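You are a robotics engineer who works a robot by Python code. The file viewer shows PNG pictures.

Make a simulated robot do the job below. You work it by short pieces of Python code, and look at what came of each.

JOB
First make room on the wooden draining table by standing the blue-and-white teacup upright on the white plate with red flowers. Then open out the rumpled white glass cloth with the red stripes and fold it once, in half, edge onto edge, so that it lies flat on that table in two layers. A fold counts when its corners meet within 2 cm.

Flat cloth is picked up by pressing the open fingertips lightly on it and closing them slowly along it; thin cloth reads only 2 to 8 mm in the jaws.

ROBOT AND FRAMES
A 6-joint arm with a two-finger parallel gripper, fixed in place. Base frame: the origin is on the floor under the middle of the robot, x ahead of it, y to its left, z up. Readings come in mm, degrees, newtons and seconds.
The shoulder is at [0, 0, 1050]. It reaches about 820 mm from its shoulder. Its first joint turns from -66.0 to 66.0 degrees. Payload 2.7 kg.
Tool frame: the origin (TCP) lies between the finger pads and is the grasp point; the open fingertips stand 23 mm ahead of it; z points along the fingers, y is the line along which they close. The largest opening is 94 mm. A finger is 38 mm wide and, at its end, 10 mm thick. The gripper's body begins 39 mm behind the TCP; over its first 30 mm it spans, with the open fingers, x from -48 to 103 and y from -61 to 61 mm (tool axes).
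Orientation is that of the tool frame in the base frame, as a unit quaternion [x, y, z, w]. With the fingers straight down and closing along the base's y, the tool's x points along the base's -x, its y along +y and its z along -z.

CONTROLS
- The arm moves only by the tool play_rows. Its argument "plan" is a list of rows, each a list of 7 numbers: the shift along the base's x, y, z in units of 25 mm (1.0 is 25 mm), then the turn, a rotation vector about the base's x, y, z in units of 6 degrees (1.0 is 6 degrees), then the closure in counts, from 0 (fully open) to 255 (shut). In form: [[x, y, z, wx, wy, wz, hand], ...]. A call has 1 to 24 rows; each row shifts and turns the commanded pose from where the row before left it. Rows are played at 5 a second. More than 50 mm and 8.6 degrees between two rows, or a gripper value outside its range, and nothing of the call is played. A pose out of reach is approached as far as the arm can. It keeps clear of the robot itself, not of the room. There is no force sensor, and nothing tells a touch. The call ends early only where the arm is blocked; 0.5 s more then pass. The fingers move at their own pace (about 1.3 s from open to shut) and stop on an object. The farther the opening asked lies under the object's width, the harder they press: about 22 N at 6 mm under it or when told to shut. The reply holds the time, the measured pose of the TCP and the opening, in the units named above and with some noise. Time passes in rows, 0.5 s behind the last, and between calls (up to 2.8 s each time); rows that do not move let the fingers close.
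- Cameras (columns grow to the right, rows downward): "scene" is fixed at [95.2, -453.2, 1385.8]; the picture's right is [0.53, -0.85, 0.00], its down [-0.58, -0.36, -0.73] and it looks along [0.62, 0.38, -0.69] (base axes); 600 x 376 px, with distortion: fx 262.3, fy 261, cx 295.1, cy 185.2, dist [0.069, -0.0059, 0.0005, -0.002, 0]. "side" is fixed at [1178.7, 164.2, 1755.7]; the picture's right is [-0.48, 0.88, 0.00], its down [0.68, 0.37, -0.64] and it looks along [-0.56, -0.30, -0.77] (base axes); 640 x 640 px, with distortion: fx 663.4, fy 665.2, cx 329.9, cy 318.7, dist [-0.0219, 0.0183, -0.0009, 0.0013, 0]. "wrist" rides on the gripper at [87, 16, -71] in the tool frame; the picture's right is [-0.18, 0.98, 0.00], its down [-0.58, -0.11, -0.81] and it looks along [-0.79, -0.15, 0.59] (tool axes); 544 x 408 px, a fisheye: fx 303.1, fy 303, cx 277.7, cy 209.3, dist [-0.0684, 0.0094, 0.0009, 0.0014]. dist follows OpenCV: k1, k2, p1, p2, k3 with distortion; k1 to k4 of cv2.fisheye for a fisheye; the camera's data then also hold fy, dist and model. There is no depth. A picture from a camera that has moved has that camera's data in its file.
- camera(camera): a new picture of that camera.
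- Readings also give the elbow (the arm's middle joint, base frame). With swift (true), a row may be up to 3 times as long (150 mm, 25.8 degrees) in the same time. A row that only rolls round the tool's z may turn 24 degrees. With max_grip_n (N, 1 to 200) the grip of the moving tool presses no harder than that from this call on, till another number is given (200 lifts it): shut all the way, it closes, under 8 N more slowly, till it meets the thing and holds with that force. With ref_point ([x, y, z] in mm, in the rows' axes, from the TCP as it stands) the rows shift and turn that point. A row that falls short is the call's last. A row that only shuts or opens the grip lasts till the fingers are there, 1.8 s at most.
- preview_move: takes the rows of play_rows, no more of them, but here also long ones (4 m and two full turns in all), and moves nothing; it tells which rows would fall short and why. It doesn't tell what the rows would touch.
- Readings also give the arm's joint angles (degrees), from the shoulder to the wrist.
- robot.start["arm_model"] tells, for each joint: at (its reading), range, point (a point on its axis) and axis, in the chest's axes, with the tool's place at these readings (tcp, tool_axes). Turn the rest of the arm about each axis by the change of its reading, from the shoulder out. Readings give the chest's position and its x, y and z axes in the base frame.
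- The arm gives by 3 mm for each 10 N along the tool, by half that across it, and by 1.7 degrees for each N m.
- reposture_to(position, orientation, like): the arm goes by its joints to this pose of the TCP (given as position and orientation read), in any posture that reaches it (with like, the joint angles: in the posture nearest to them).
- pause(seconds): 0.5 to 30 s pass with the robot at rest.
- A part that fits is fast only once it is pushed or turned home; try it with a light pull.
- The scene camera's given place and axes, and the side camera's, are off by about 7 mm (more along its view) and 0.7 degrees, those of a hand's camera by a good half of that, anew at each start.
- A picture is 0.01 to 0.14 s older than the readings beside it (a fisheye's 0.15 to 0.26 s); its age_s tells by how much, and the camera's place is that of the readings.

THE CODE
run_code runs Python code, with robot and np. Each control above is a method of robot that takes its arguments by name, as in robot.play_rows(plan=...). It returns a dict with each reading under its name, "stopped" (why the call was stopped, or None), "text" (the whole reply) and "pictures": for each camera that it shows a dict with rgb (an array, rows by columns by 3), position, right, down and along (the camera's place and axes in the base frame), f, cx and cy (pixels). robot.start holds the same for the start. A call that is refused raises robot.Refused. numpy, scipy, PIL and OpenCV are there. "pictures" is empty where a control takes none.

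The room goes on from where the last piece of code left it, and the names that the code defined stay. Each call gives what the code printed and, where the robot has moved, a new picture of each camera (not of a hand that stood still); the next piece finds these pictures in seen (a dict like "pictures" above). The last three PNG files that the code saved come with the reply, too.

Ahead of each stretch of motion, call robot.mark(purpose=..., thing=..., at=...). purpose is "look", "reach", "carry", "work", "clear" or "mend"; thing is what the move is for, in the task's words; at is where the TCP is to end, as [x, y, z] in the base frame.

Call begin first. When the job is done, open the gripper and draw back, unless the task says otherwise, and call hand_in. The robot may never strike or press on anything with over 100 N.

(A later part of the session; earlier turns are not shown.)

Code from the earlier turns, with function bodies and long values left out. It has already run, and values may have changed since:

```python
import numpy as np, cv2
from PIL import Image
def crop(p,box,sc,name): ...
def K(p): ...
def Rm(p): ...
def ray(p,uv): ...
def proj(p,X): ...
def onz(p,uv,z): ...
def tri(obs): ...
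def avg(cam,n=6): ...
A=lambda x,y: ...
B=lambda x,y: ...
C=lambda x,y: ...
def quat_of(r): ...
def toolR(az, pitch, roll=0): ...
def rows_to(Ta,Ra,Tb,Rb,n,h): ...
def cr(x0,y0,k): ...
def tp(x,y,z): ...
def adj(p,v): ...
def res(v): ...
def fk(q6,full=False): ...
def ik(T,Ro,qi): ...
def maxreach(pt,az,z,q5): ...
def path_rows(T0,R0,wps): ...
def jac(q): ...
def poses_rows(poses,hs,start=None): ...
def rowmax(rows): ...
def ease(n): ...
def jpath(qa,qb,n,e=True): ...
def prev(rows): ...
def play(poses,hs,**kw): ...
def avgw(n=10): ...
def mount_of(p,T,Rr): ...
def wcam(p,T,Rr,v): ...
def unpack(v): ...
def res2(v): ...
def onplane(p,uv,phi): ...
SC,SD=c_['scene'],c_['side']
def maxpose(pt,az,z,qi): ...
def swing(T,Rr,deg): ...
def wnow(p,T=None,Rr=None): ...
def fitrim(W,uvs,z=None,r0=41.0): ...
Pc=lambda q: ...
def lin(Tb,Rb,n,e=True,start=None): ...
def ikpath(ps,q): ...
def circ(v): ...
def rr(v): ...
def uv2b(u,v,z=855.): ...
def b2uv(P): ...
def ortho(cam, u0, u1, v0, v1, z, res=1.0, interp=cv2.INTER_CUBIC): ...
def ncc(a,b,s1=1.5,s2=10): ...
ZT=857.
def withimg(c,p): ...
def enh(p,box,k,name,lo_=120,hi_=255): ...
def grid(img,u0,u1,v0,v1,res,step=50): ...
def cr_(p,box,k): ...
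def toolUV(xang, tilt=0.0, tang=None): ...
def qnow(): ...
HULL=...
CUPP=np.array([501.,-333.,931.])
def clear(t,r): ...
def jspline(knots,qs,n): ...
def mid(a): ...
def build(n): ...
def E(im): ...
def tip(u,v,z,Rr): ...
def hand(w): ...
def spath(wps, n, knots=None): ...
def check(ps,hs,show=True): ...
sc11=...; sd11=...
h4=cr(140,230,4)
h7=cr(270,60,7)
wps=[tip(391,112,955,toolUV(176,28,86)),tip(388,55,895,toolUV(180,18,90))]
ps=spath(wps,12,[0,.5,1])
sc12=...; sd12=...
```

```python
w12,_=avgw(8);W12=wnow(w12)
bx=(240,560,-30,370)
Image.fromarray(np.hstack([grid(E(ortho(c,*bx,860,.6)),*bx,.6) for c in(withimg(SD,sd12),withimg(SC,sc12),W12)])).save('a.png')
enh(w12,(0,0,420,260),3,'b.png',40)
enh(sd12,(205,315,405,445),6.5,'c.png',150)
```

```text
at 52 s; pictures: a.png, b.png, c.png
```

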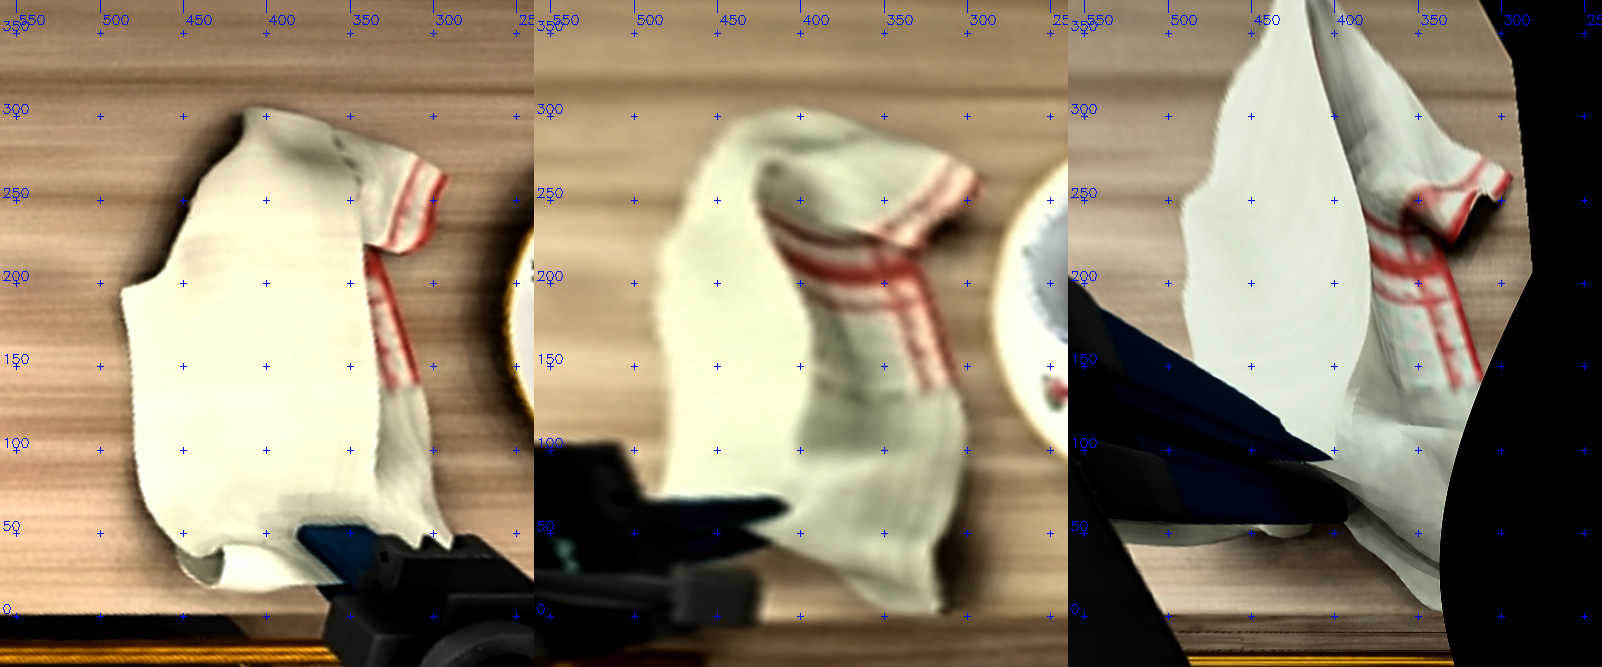

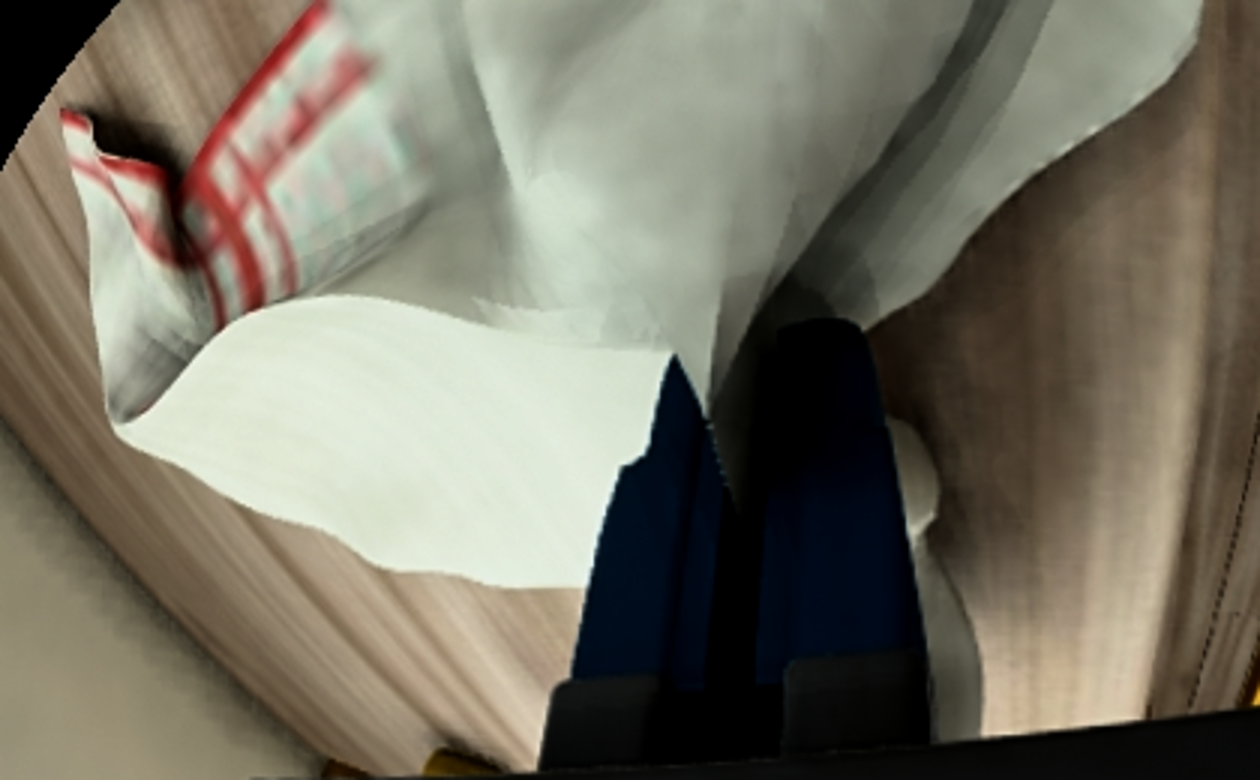

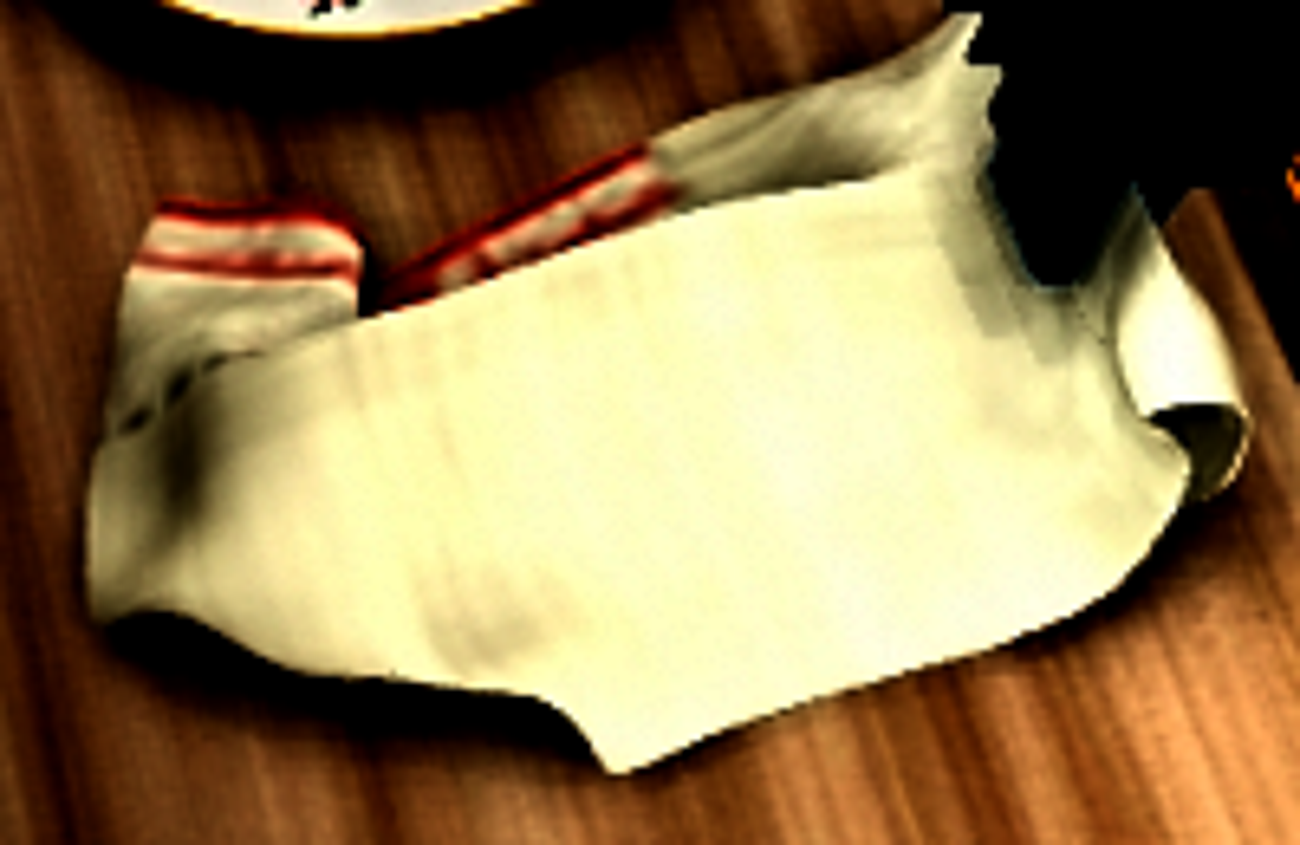

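```python
wps=[tip(388,20,985,toolUV(180,20,90)),tip(388,-45,1085,toolUV(180,22,90)),tip(388,-85,1128,toolUV(180,24,90)),tip(388,-92,1100,toolUV(180,25,90))]
ps=spath(wps,18,[0,.28,.58,.82,1])
if check(ps,255,False):
    robot.mark(purpose='mend',thing="glass cloth (lay it out again, hollow side up)",at=[float(x) for x in tip(388,250,870,toolUV(180,42,90))[0]])
    r=play(ps,255)
    sd13=avg('side',6);enh(sd13,(380,200,600,440),4.5,'b.png',10)
    sc13=avg('scene',6);enh(sc13,(150,40,290,210),6.5,'a.png',10)
```

```text
(np.float64(24.09926269999563), np.float64(0.4983045278263962)) every row is in reach
t 55.9 pos [465.2, 26.9, 1120.4] err [ 0.9  0.7 -0.4] [ 0.2  0.3 -0.3] w 2.5 q [-16.6, 13.8, 0.0, 98.8, -25.8, 57.9, -16.0] stopped None
at 58 s; pictures: scene, wrist, side, b.png, a.png
```

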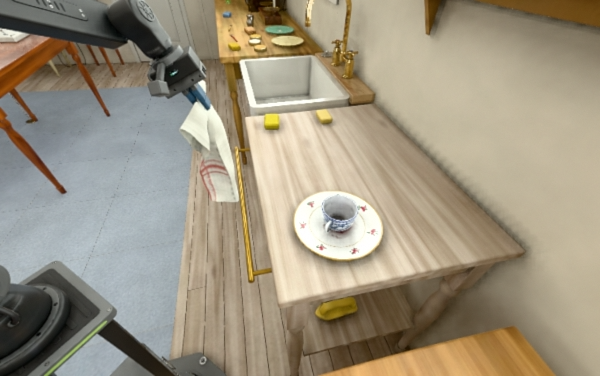

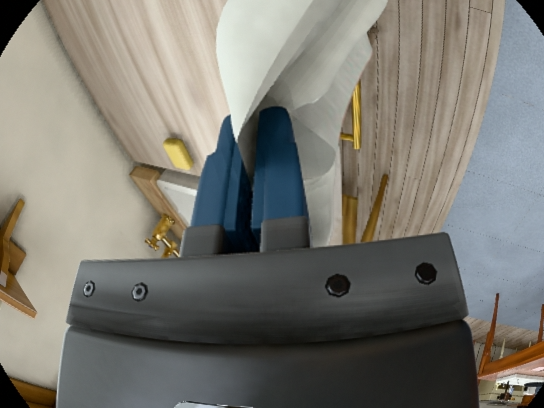

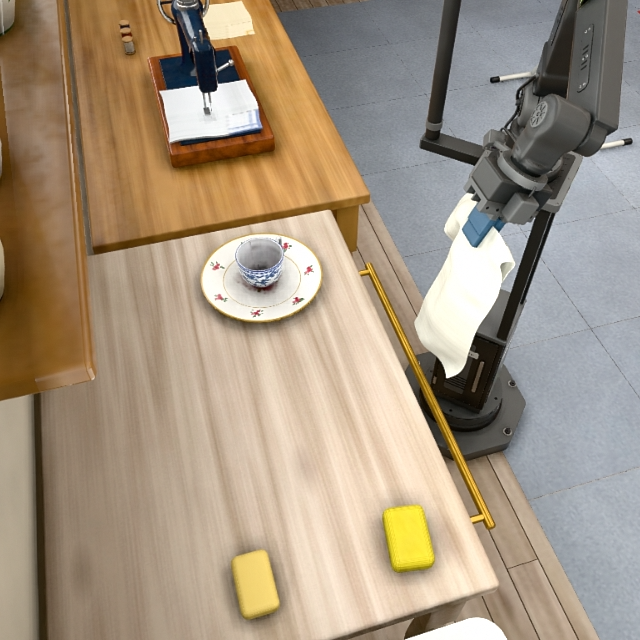

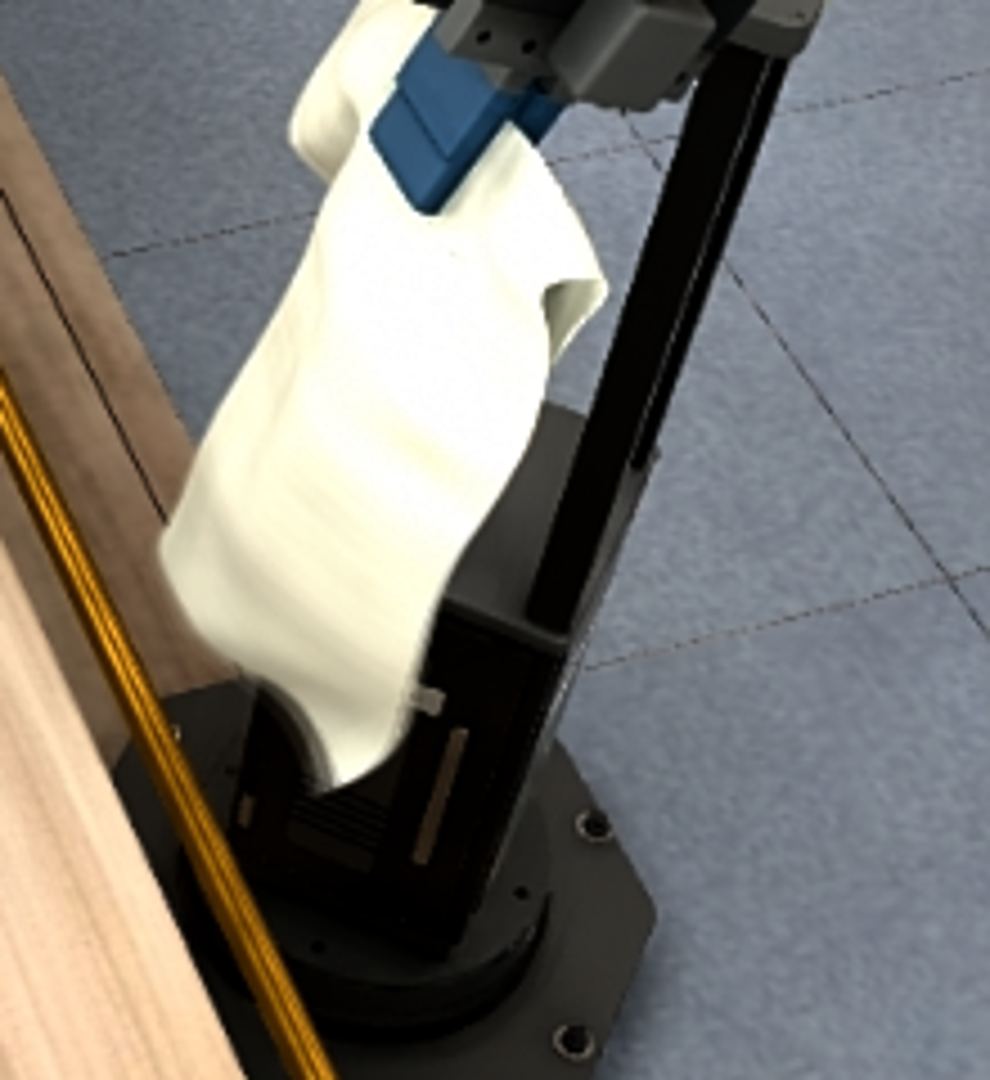

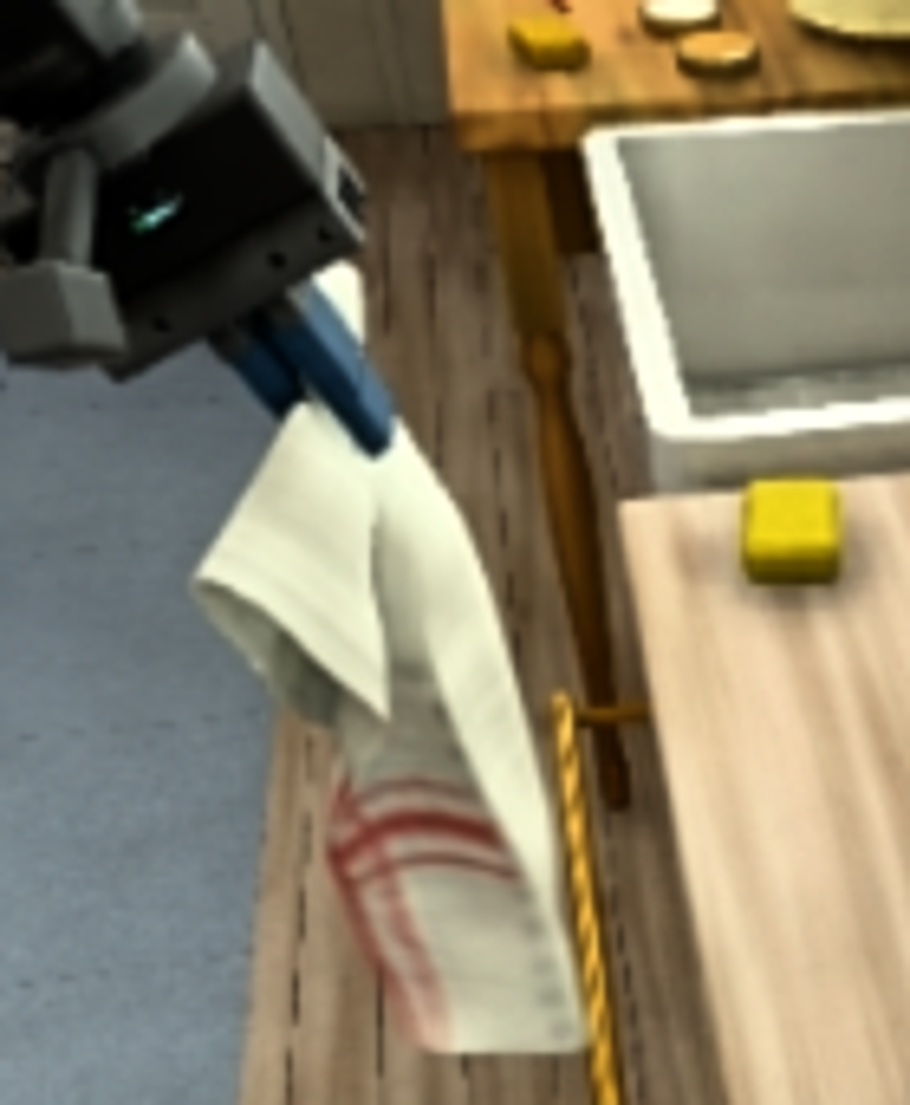

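```python
wps=[tip(383,-55,1064,toolUV(163,27,73)),tip(384,10,1050,toolUV(160,31,70)),tip(385,85,1022,toolUV(163,36,73)),tip(386,150,972,toolUV(170,41,80)),tip(386,200,920,toolUV(177,44,87))]
ps=spath(wps,22,[0,.18,.37,.58,.8,1])
if check(ps,255):
    r=play(ps,255)
    sd14=avg('side',6);enh(sd14,(200,250,470,490),4,'b.png',20)
    sc14=avg('scene',6);enh(sc14,(230,80,370,210),7.5,'a.png',20)
```

```text
[ 386.4  -84.7 1088.6] [-15.1  13.5 101.4 -26.   52.6 -21.9] 0.0 4.12 (np.float64(207.1), 314)
[ 385.2  -75.8 1078.4] [-13.5  13.7 103.1 -25.6  47.9 -27.5] 0.0 3.82 (np.float64(196.5), 305)
[ 384.2  -65.7 1070. ] [-11.8  14.3 104.  -25.2  44.2 -32.4] 0.0 3.58 (np.float64(187.6), 296)
[ 382.9  -54.5 1063.8] [-10.3  15.3 104.  -25.   41.8 -35.6] 0.0 3.44 (np.float64(180.9), 288)
[ 382.3  -41.2 1059.7] [ -8.8  16.6 103.2 -25.2  39.9 -37.8] 0.0 3.35 (np.float64(176.1), 279)
[ 382.6  -25.6 1056.8] [ -7.2  18.1 101.9 -25.3  38.2 -39.9] 0.0 3.27 (np.float64(172.3), 270)
[ 383.4   -8.8 1054. ] [ -5.6  19.9 100.2 -25.4  36.5 -41.6] 0.0 3.2 (np.float64(168.7), 258)
[ 384.     7.8 1050.6] [ -4.1  21.8  98.5 -25.9  34.9 -42.7] 0.0 3.13 (np.float64(164.3), 246)
[ 384.2   24.  1046. ] [ -2.8  23.8  96.9 -26.7  33.5 -42.9] 0.0 3.06 (np.float64(158.9), 233)
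[ 384.4   40.6 1040.6] [ -1.5  25.9  95.1 -28.   32.1 -42.4] 0.0 2.98 (np.float64(152.6), 219)
[ 384.6   57.3 1034.5] [ -0.3  28.2  93.3 -29.6  30.7 -41.3] 0.0 2.89 (np.float64(145.5), 205)
[ 384.8   73.4 1027.6] [  0.8  30.5  91.5 -31.6  29.5 -39.6] 0.0 2.8 (np.float64(137.8), 192)
[ 385.1   88.5 1020.1] [  1.8  32.9  89.8 -33.9  28.3 -37.5] 0.0 2.71 (np.float64(129.4), 179)
[ 385.3  102.8 1011.2] [  2.7  35.2  88.3 -37.   27.1 -34.3] 0.0 2.6 (np.float64(119.6), 166)
[ 385.6  116.5 1001. ] [  3.4  37.8  86.8 -40.8  26.  -30. ] 0.0 2.5 (np.float64(108.5), 153)
[385.8 129.8 990. ] [  4.2  40.4  85.2 -45.   25.3 -25.3] 0.0 2.43 (np.float64(96.7), 140)
[385.9 142.5 978.7] [  4.9  43.1  83.3 -48.9  24.9 -20.7] 0.0 2.38 (np.float64(84.7), 128)
[386.  154.9 967.6] [  5.5  45.8  81.1 -52.2  24.9 -16.9] 0.0 2.37 (np.float64(72.9), 117)
[386.1 166.8 956.2] [  6.   48.6  78.7 -55.   25.1 -13.6] 0.0 2.38 (np.float64(61.0), 107)
[386.1 178.3 944.4] [  6.5  51.5  75.9 -57.2  25.6 -10.7] 0.0 2.39 (np.float64(48.7), 97)
[386.1 189.4 932.4] [  6.9  54.5  72.8 -58.9  26.3  -8.3] 0.0 2.42 (np.float64(36.2), 90)
[386. 200. 920.] [  7.3  57.7  69.4 -59.9  27.3  -6.6] 0.0 2.44 (np.float64(23.4), 85)
(np.float64(17.477216317841687), np.float64(5.850230274350174)) every row is in reach
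t 62.9 pos [664.4, -178.1, 937.1] err [0.3 0.  0.6] [ 0.2 -0.1  0. ] w 2.5 q [7.4, 57.7, 0.0, 69.6, -60.2, 26.9, -6.2] stopped None
at 63 s; pictures: scene, wrist, side, b.png, a.png
```

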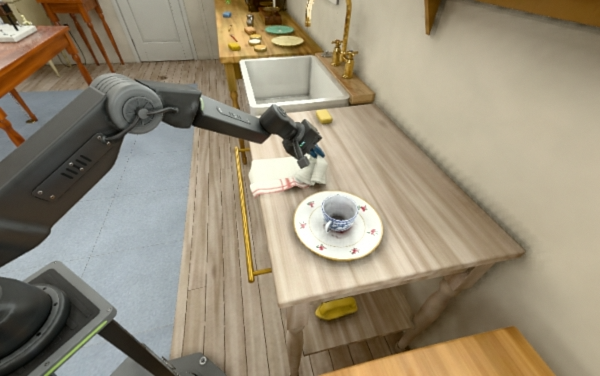

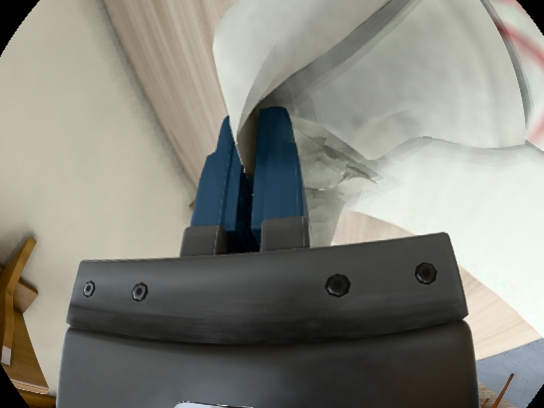

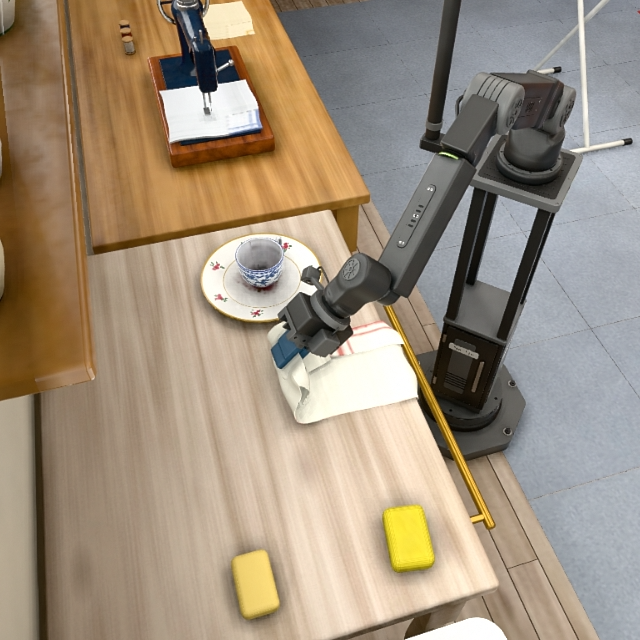

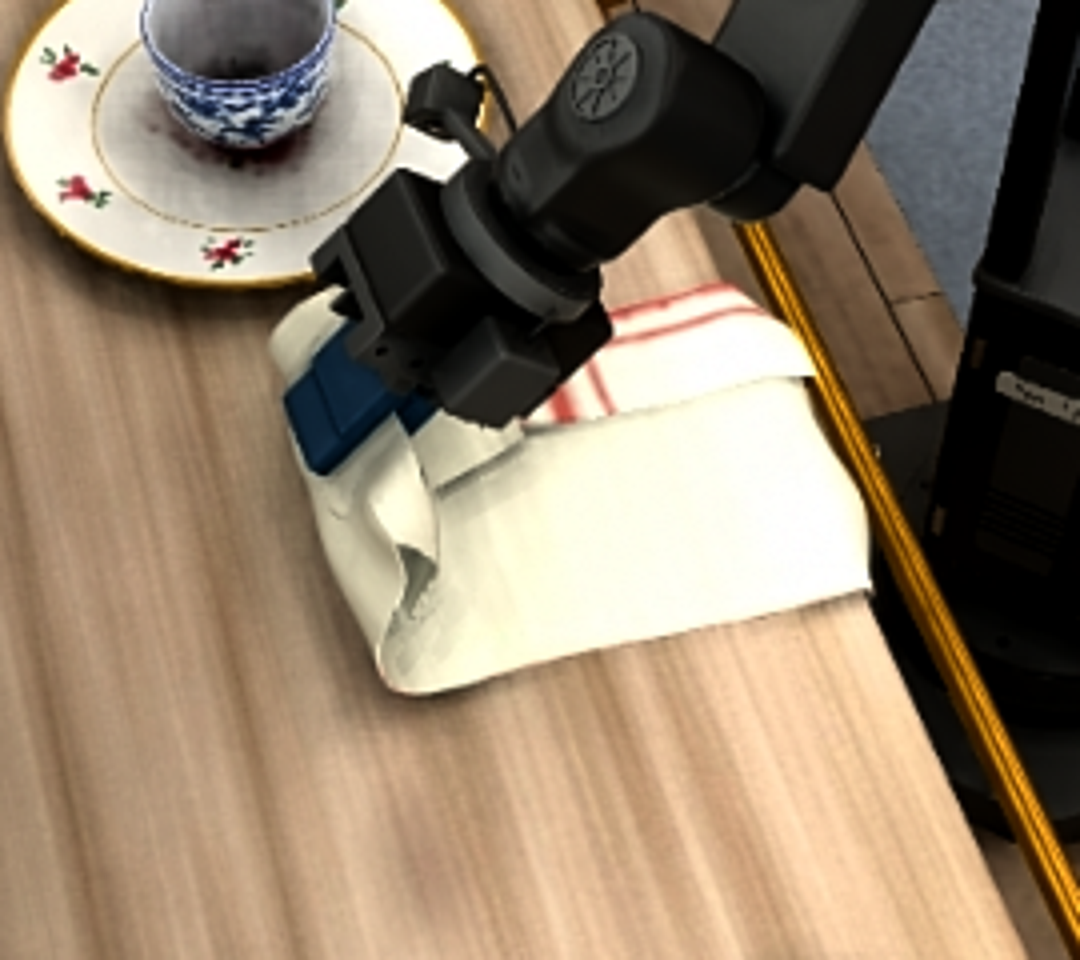

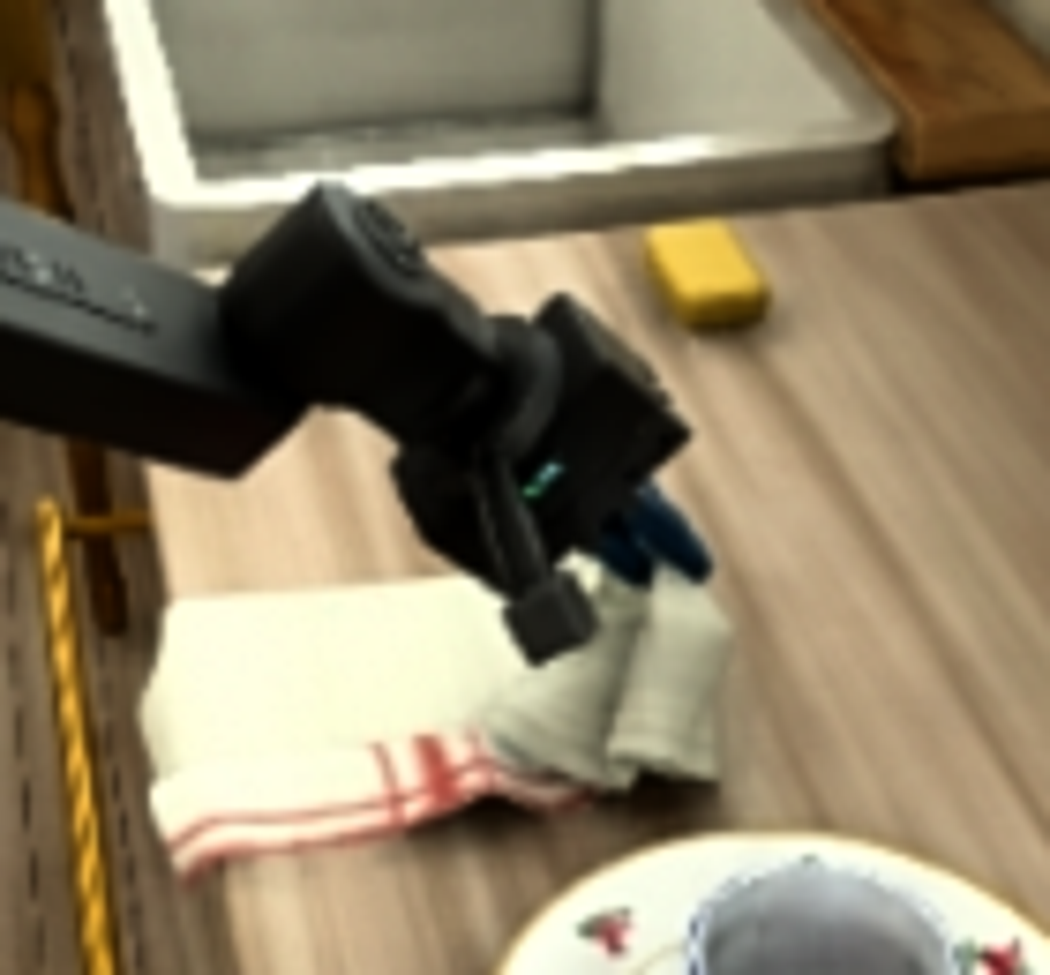

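```python
w14,_=avgw(8);W14=wnow(w14)
bx=(240,540,-70,280)
Image.fromarray(np.hstack([grid(E(ortho(c,*bx,860,.6)),*bx,.6) for c in(withimg(SD,sd14),withimg(SC,sc14),W14)])).save('a.png')
enh(w14,(200,0,544,300),3.3,'b.png',40)
enh(sd14,(265,305,430,430),8,'c.png',150)
```

```text
at 63 s; pictures: a.png, b.png, c.png
```

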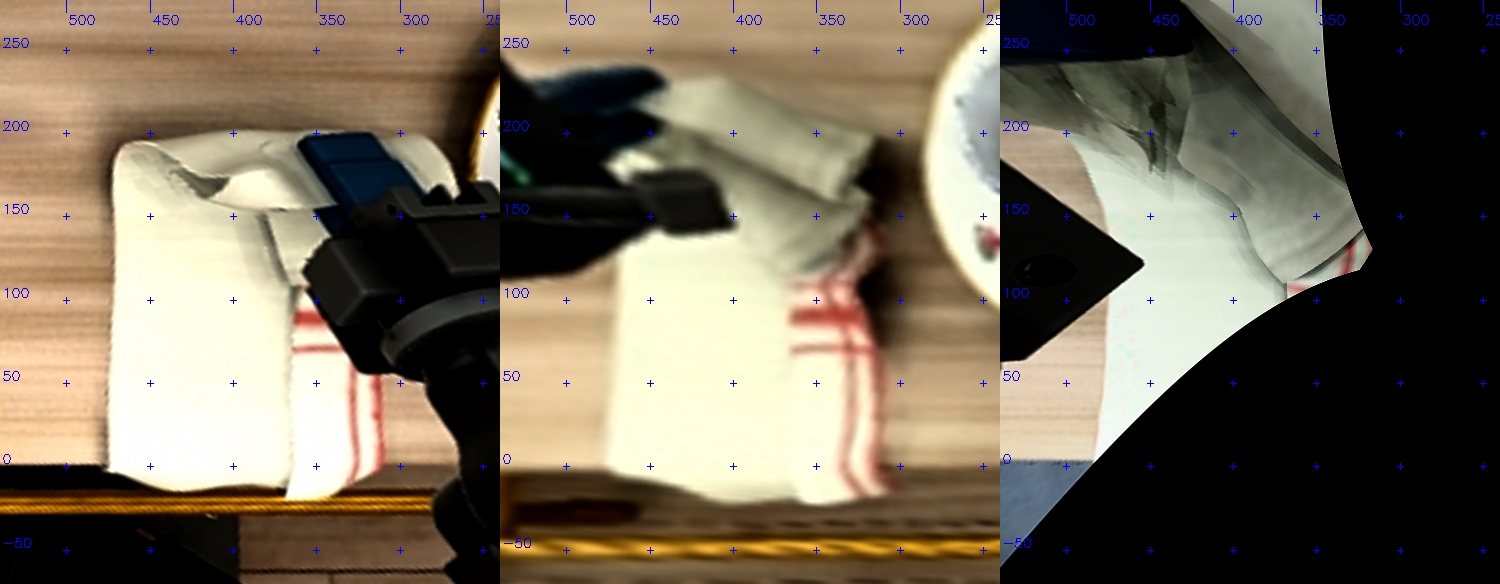

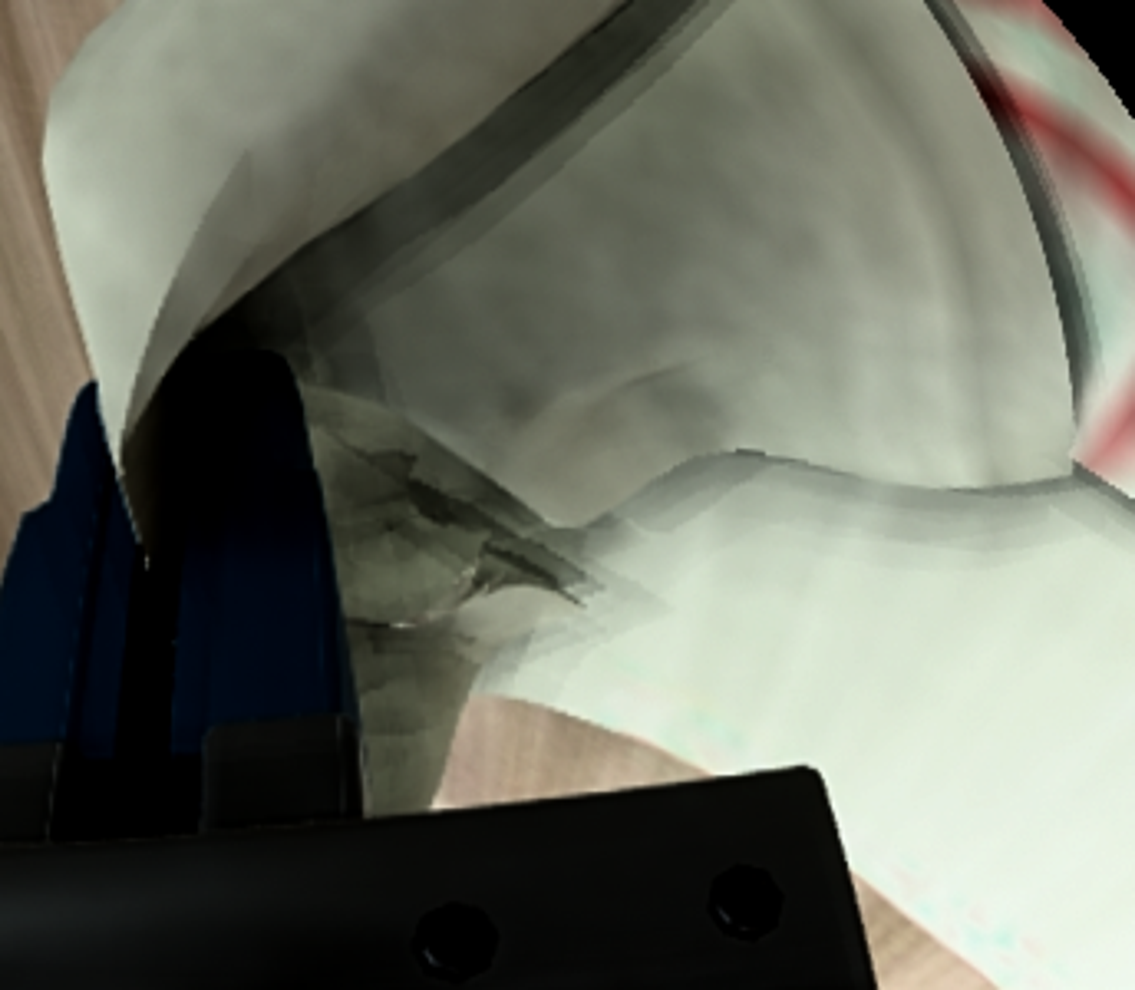

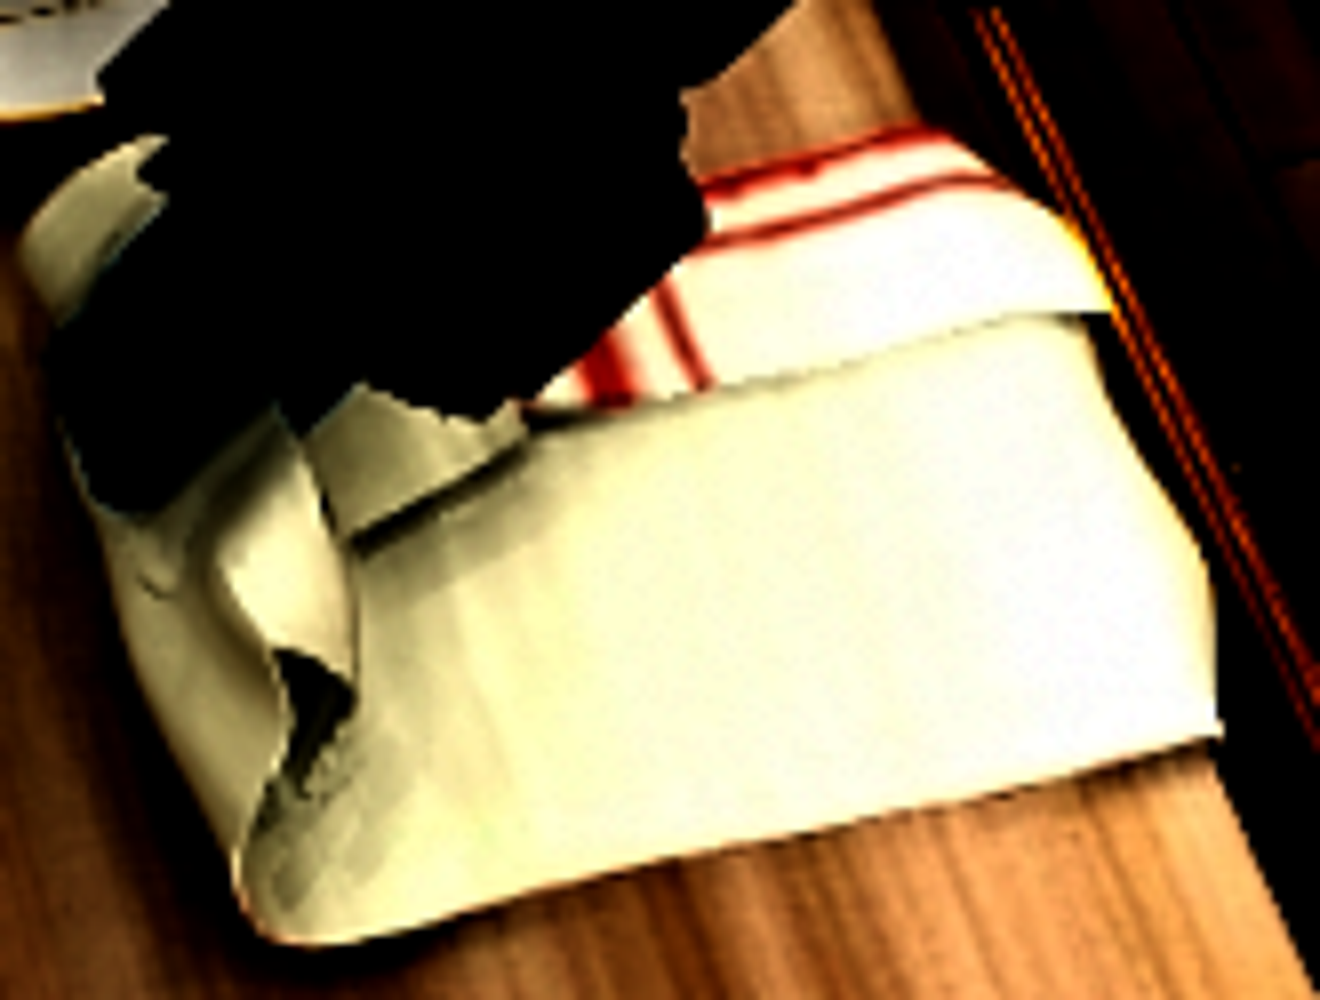

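```python
wps=[tip(386,226,897,toolUV(176,45,86)),tip(386,243,884,toolUV(174,46,84))]
ps=spath(wps,7,[0,.5,1]);hs=[255]*7
ps+=[tip(386,243,884,toolUV(174,46,84)),tip(386,247,886,toolUV(174,46,84))];hs+=[hand(14),hand(30)]
if check(ps,hs):
    r=play(ps,hs)
    sd15=avg('side',6);enh(sd15,(220,290,430,450),6,'b.png',20)
    sc15=avg('scene',6);enh(sc15,(240,110,370,210),9,'a.png',20)
```

```text
[386.  208.4 912.3] [  7.8  59.8  66.9 -59.7  27.   -7.4] 0.0 2.35 (np.float64(15.5), 80)
[386.  216.1 905.4] [  8.2  61.7  64.6 -59.4  26.7  -8.3] 0.0 2.25 (np.float64(8.4), 76)
[386.  222.9 899.5] [  8.6  63.4  62.4 -59.1  26.3  -9.3] 0.0 2.16 (np.float64(2.3), 73)
[386.  228.9 894.7] [  9.   64.9  60.5 -58.7  26.  -10.3] 0.0 2.07 (np.float64(-2.7), 71)
[386.  234.3 890.4] [  9.3  66.2  58.7 -58.4  25.6 -11.3] 0.0 1.98 (np.float64(-7.2), 69)
[386.  239.  886.8] [  9.6  67.3  57.3 -58.1  25.  -12.4] 0.0 1.88 (np.float64(-11.0), 68)
[386. 243. 884.] [  9.9  68.2  56.1 -57.9  24.4 -13.3] 0.0 1.79 (np.float64(-14.0), 67)
[386. 243. 884.] [  9.9  68.2  56.1 -57.9  24.4 -13.3] 0.0 1.79 (np.float64(-14.0), 67)
[386. 247. 886.] [ 10.   69.   54.1 -55.5  25.1 -16. ] 0.0 1.77 (np.float64(-12.0), 67)
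(np.float64(11.372528232476679), np.float64(0.740538440791353)) every row is in reach
t 65.7 pos [695.9, -211.4, 901.7] err [-0.4  0.3 -0.3] [ 0.1 -0.2  0. ] w 29.7 q [10.2, 68.5, 0.0, 55.2, -56.9, 24.4, -14.6] stopped None
at 66 s; pictures: scene, wrist, side, b.png, a.png
```

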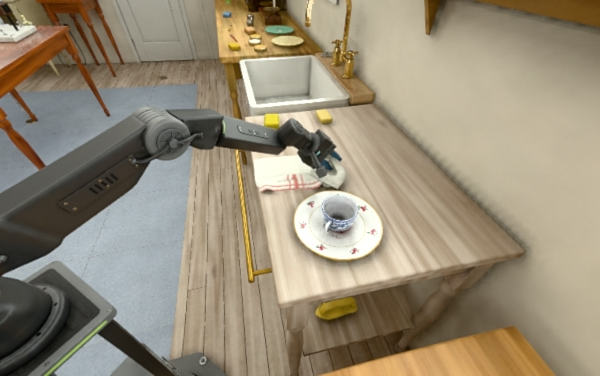

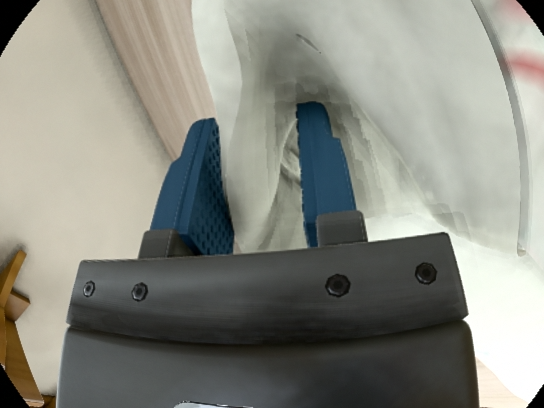

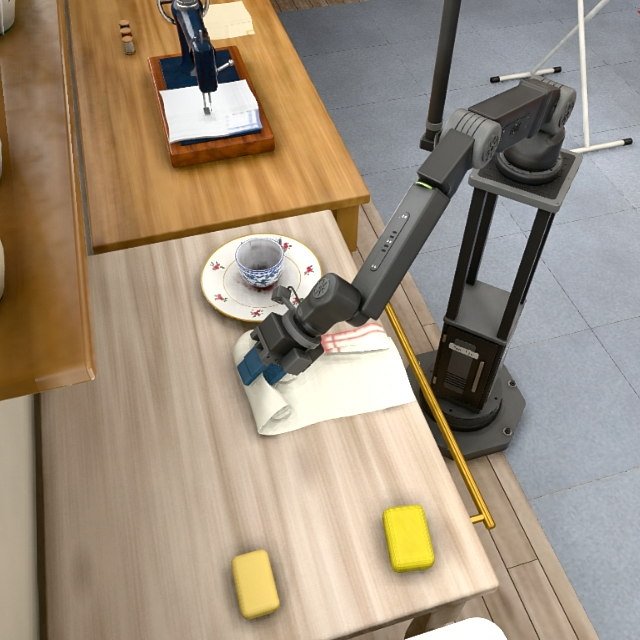

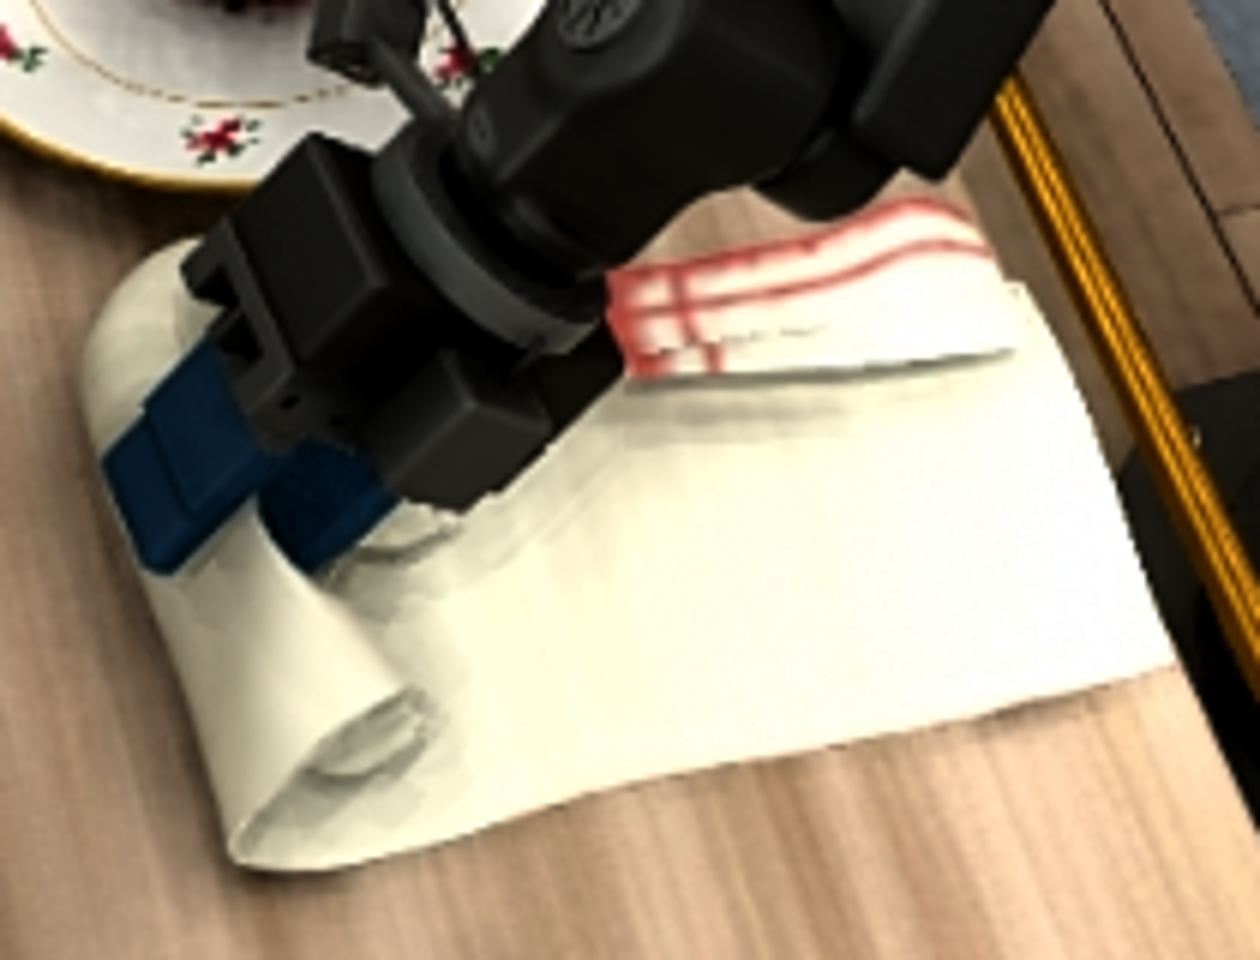

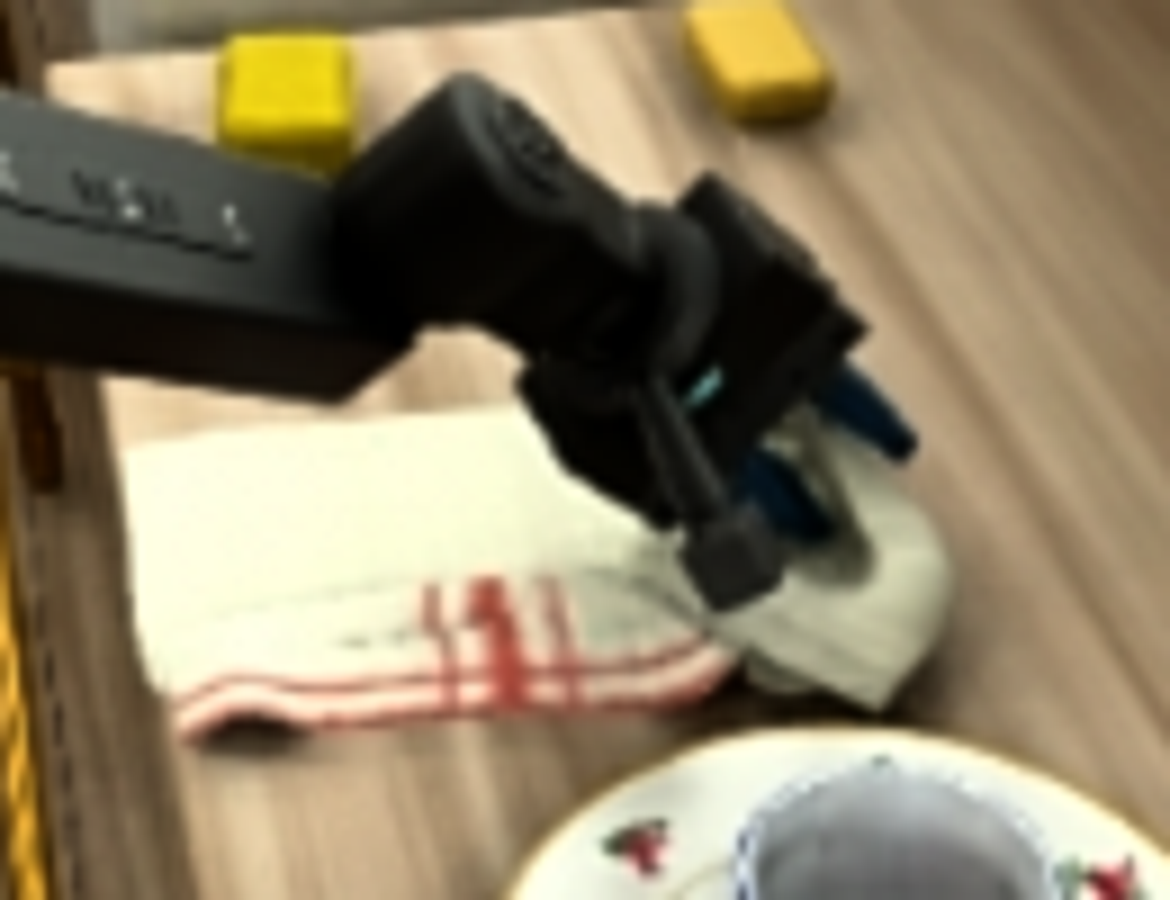

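```python
def clear(t,r,w=94.3):
    H_=HULL.copy();H_[:4,1]=np.sign(H_[:4,1])*(w/2+10)
    P=t+r.apply(H_);d=np.hypot(*(P-CUPP)[:,:2].T)
    return round(float(P[:4,2].min()-ZT),1),round(float(P[4:,2].min()-ZT),1),round(np.hypot(np.maximum(d-43,0),np.maximum(P[:,2]-931,0)).min())
def check(ps,hs,show=True):
    if np.isscalar(hs): hs=[hs]*len(ps)
    out=ikpath(ps,qnow());rows=poses_rows(ps,hs)
    if show:
        for (t,r),(q,e,d),h in zip(ps,out,hs): print(b2uv(t+r.apply([0,0,23])),q,round(e,1),round(d,2),clear(t,r,94.3*(1-h/255)))
    m=rowmax(rows);t_=prev(rows[:24]);print(m,t_)
    return t_.startswith('every') and m[0]<50 and m[1]<8.6
wps=[tip(392,280,887,toolUV(166,54,76)),tip(398,308,892,toolUV(158,62,68))]
ps=spath(wps,12,[0,.5,1]);hs=[hand(30)]*12
if check(ps,hs):
    robot.mark(purpose='work',thing="glass cloth (unroll its far end)",at=[float(x) for x in ps[-1][0]])
    r=play(ps,hs)
    sd16=avg('side',6);enh(sd16,(185,290,430,470),5,'b.png',20)
    sc16=avg('scene',6);enh(sc16,(240,110,385,210),8,'a.png',20)
```

```text
[387.  252.8 885.9] [ 10.5  69.6  53.6 -58.1  23.3 -14.9] 0.0 1.62 (10.5, 24.6, 65)
[388.  258.6 885.9] [ 11.1  70.3  53.1 -60.9  21.5 -13.5] 0.0 1.47 (10.1, 22.5, 62)
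[389.  264.1 886.1] [ 11.7  70.9  52.5 -64.   19.8 -11.9] 0.0 1.33 (9.9, 20.6, 60)
[390.  269.6 886.3] [ 12.3  71.6  52.  -67.5  18.   -9.8] 0.0 1.19 (9.8, 18.8, 58)
[391.  274.9 886.6] [ 13.   72.3  51.4 -71.4  16.2  -7.3] 0.0 1.06 (9.7, 17.1, 57)
[392. 280. 887.] [ 13.8  73.   50.7 -75.9  14.3  -4.1] 0.0 0.93 (9.8, 15.5, 57)
[393.  285.  887.5] [ 14.6  73.8  49.9 -81.2  12.5  -0.3] 0.0 0.82 (9.9, 14.0, 57)
[394.  289.9 888.2] [ 15.5  74.6  49.  -87.4  10.8   4.5] 0.0 0.73 (10.3, 12.6, 58)
[395.  294.6 888.9] [ 16.5  75.4  47.8 -94.6   9.   10.3] 0.0 0.64 (10.7, 11.4, 59)
[396.  299.2 889.9] [  17.6   76.4   46.2 -103.1    7.2   17.4] 0.0 0.57 (11.4, 10.3, 61)
[397.  303.7 890.9] [  18.7   77.5   44.1 -112.9    5.4   25.8] 0.0 0.49 (12.1, 9.3, 63)
[398. 308. 892.] [  20.    78.9   41.1 -124.7    3.3   36.2] 0.0 0.39 (12.9, 8.5, 66)
(np.float64(5.576818136285007), np.float64(1.8909887046475267)) every row is in reach
t 69.1 pos [741.2, -248.9, 902.4] err [-0.8 -0.  -0.4] [ 0.3 -0.2 -0.1] w 29.7 q [20.0, 78.5, 0.0, 41.6, -126.6, 3.5, 38.4] stopped None
at 69 s; pictures: scene, wrist, side, b.png, a.png
```

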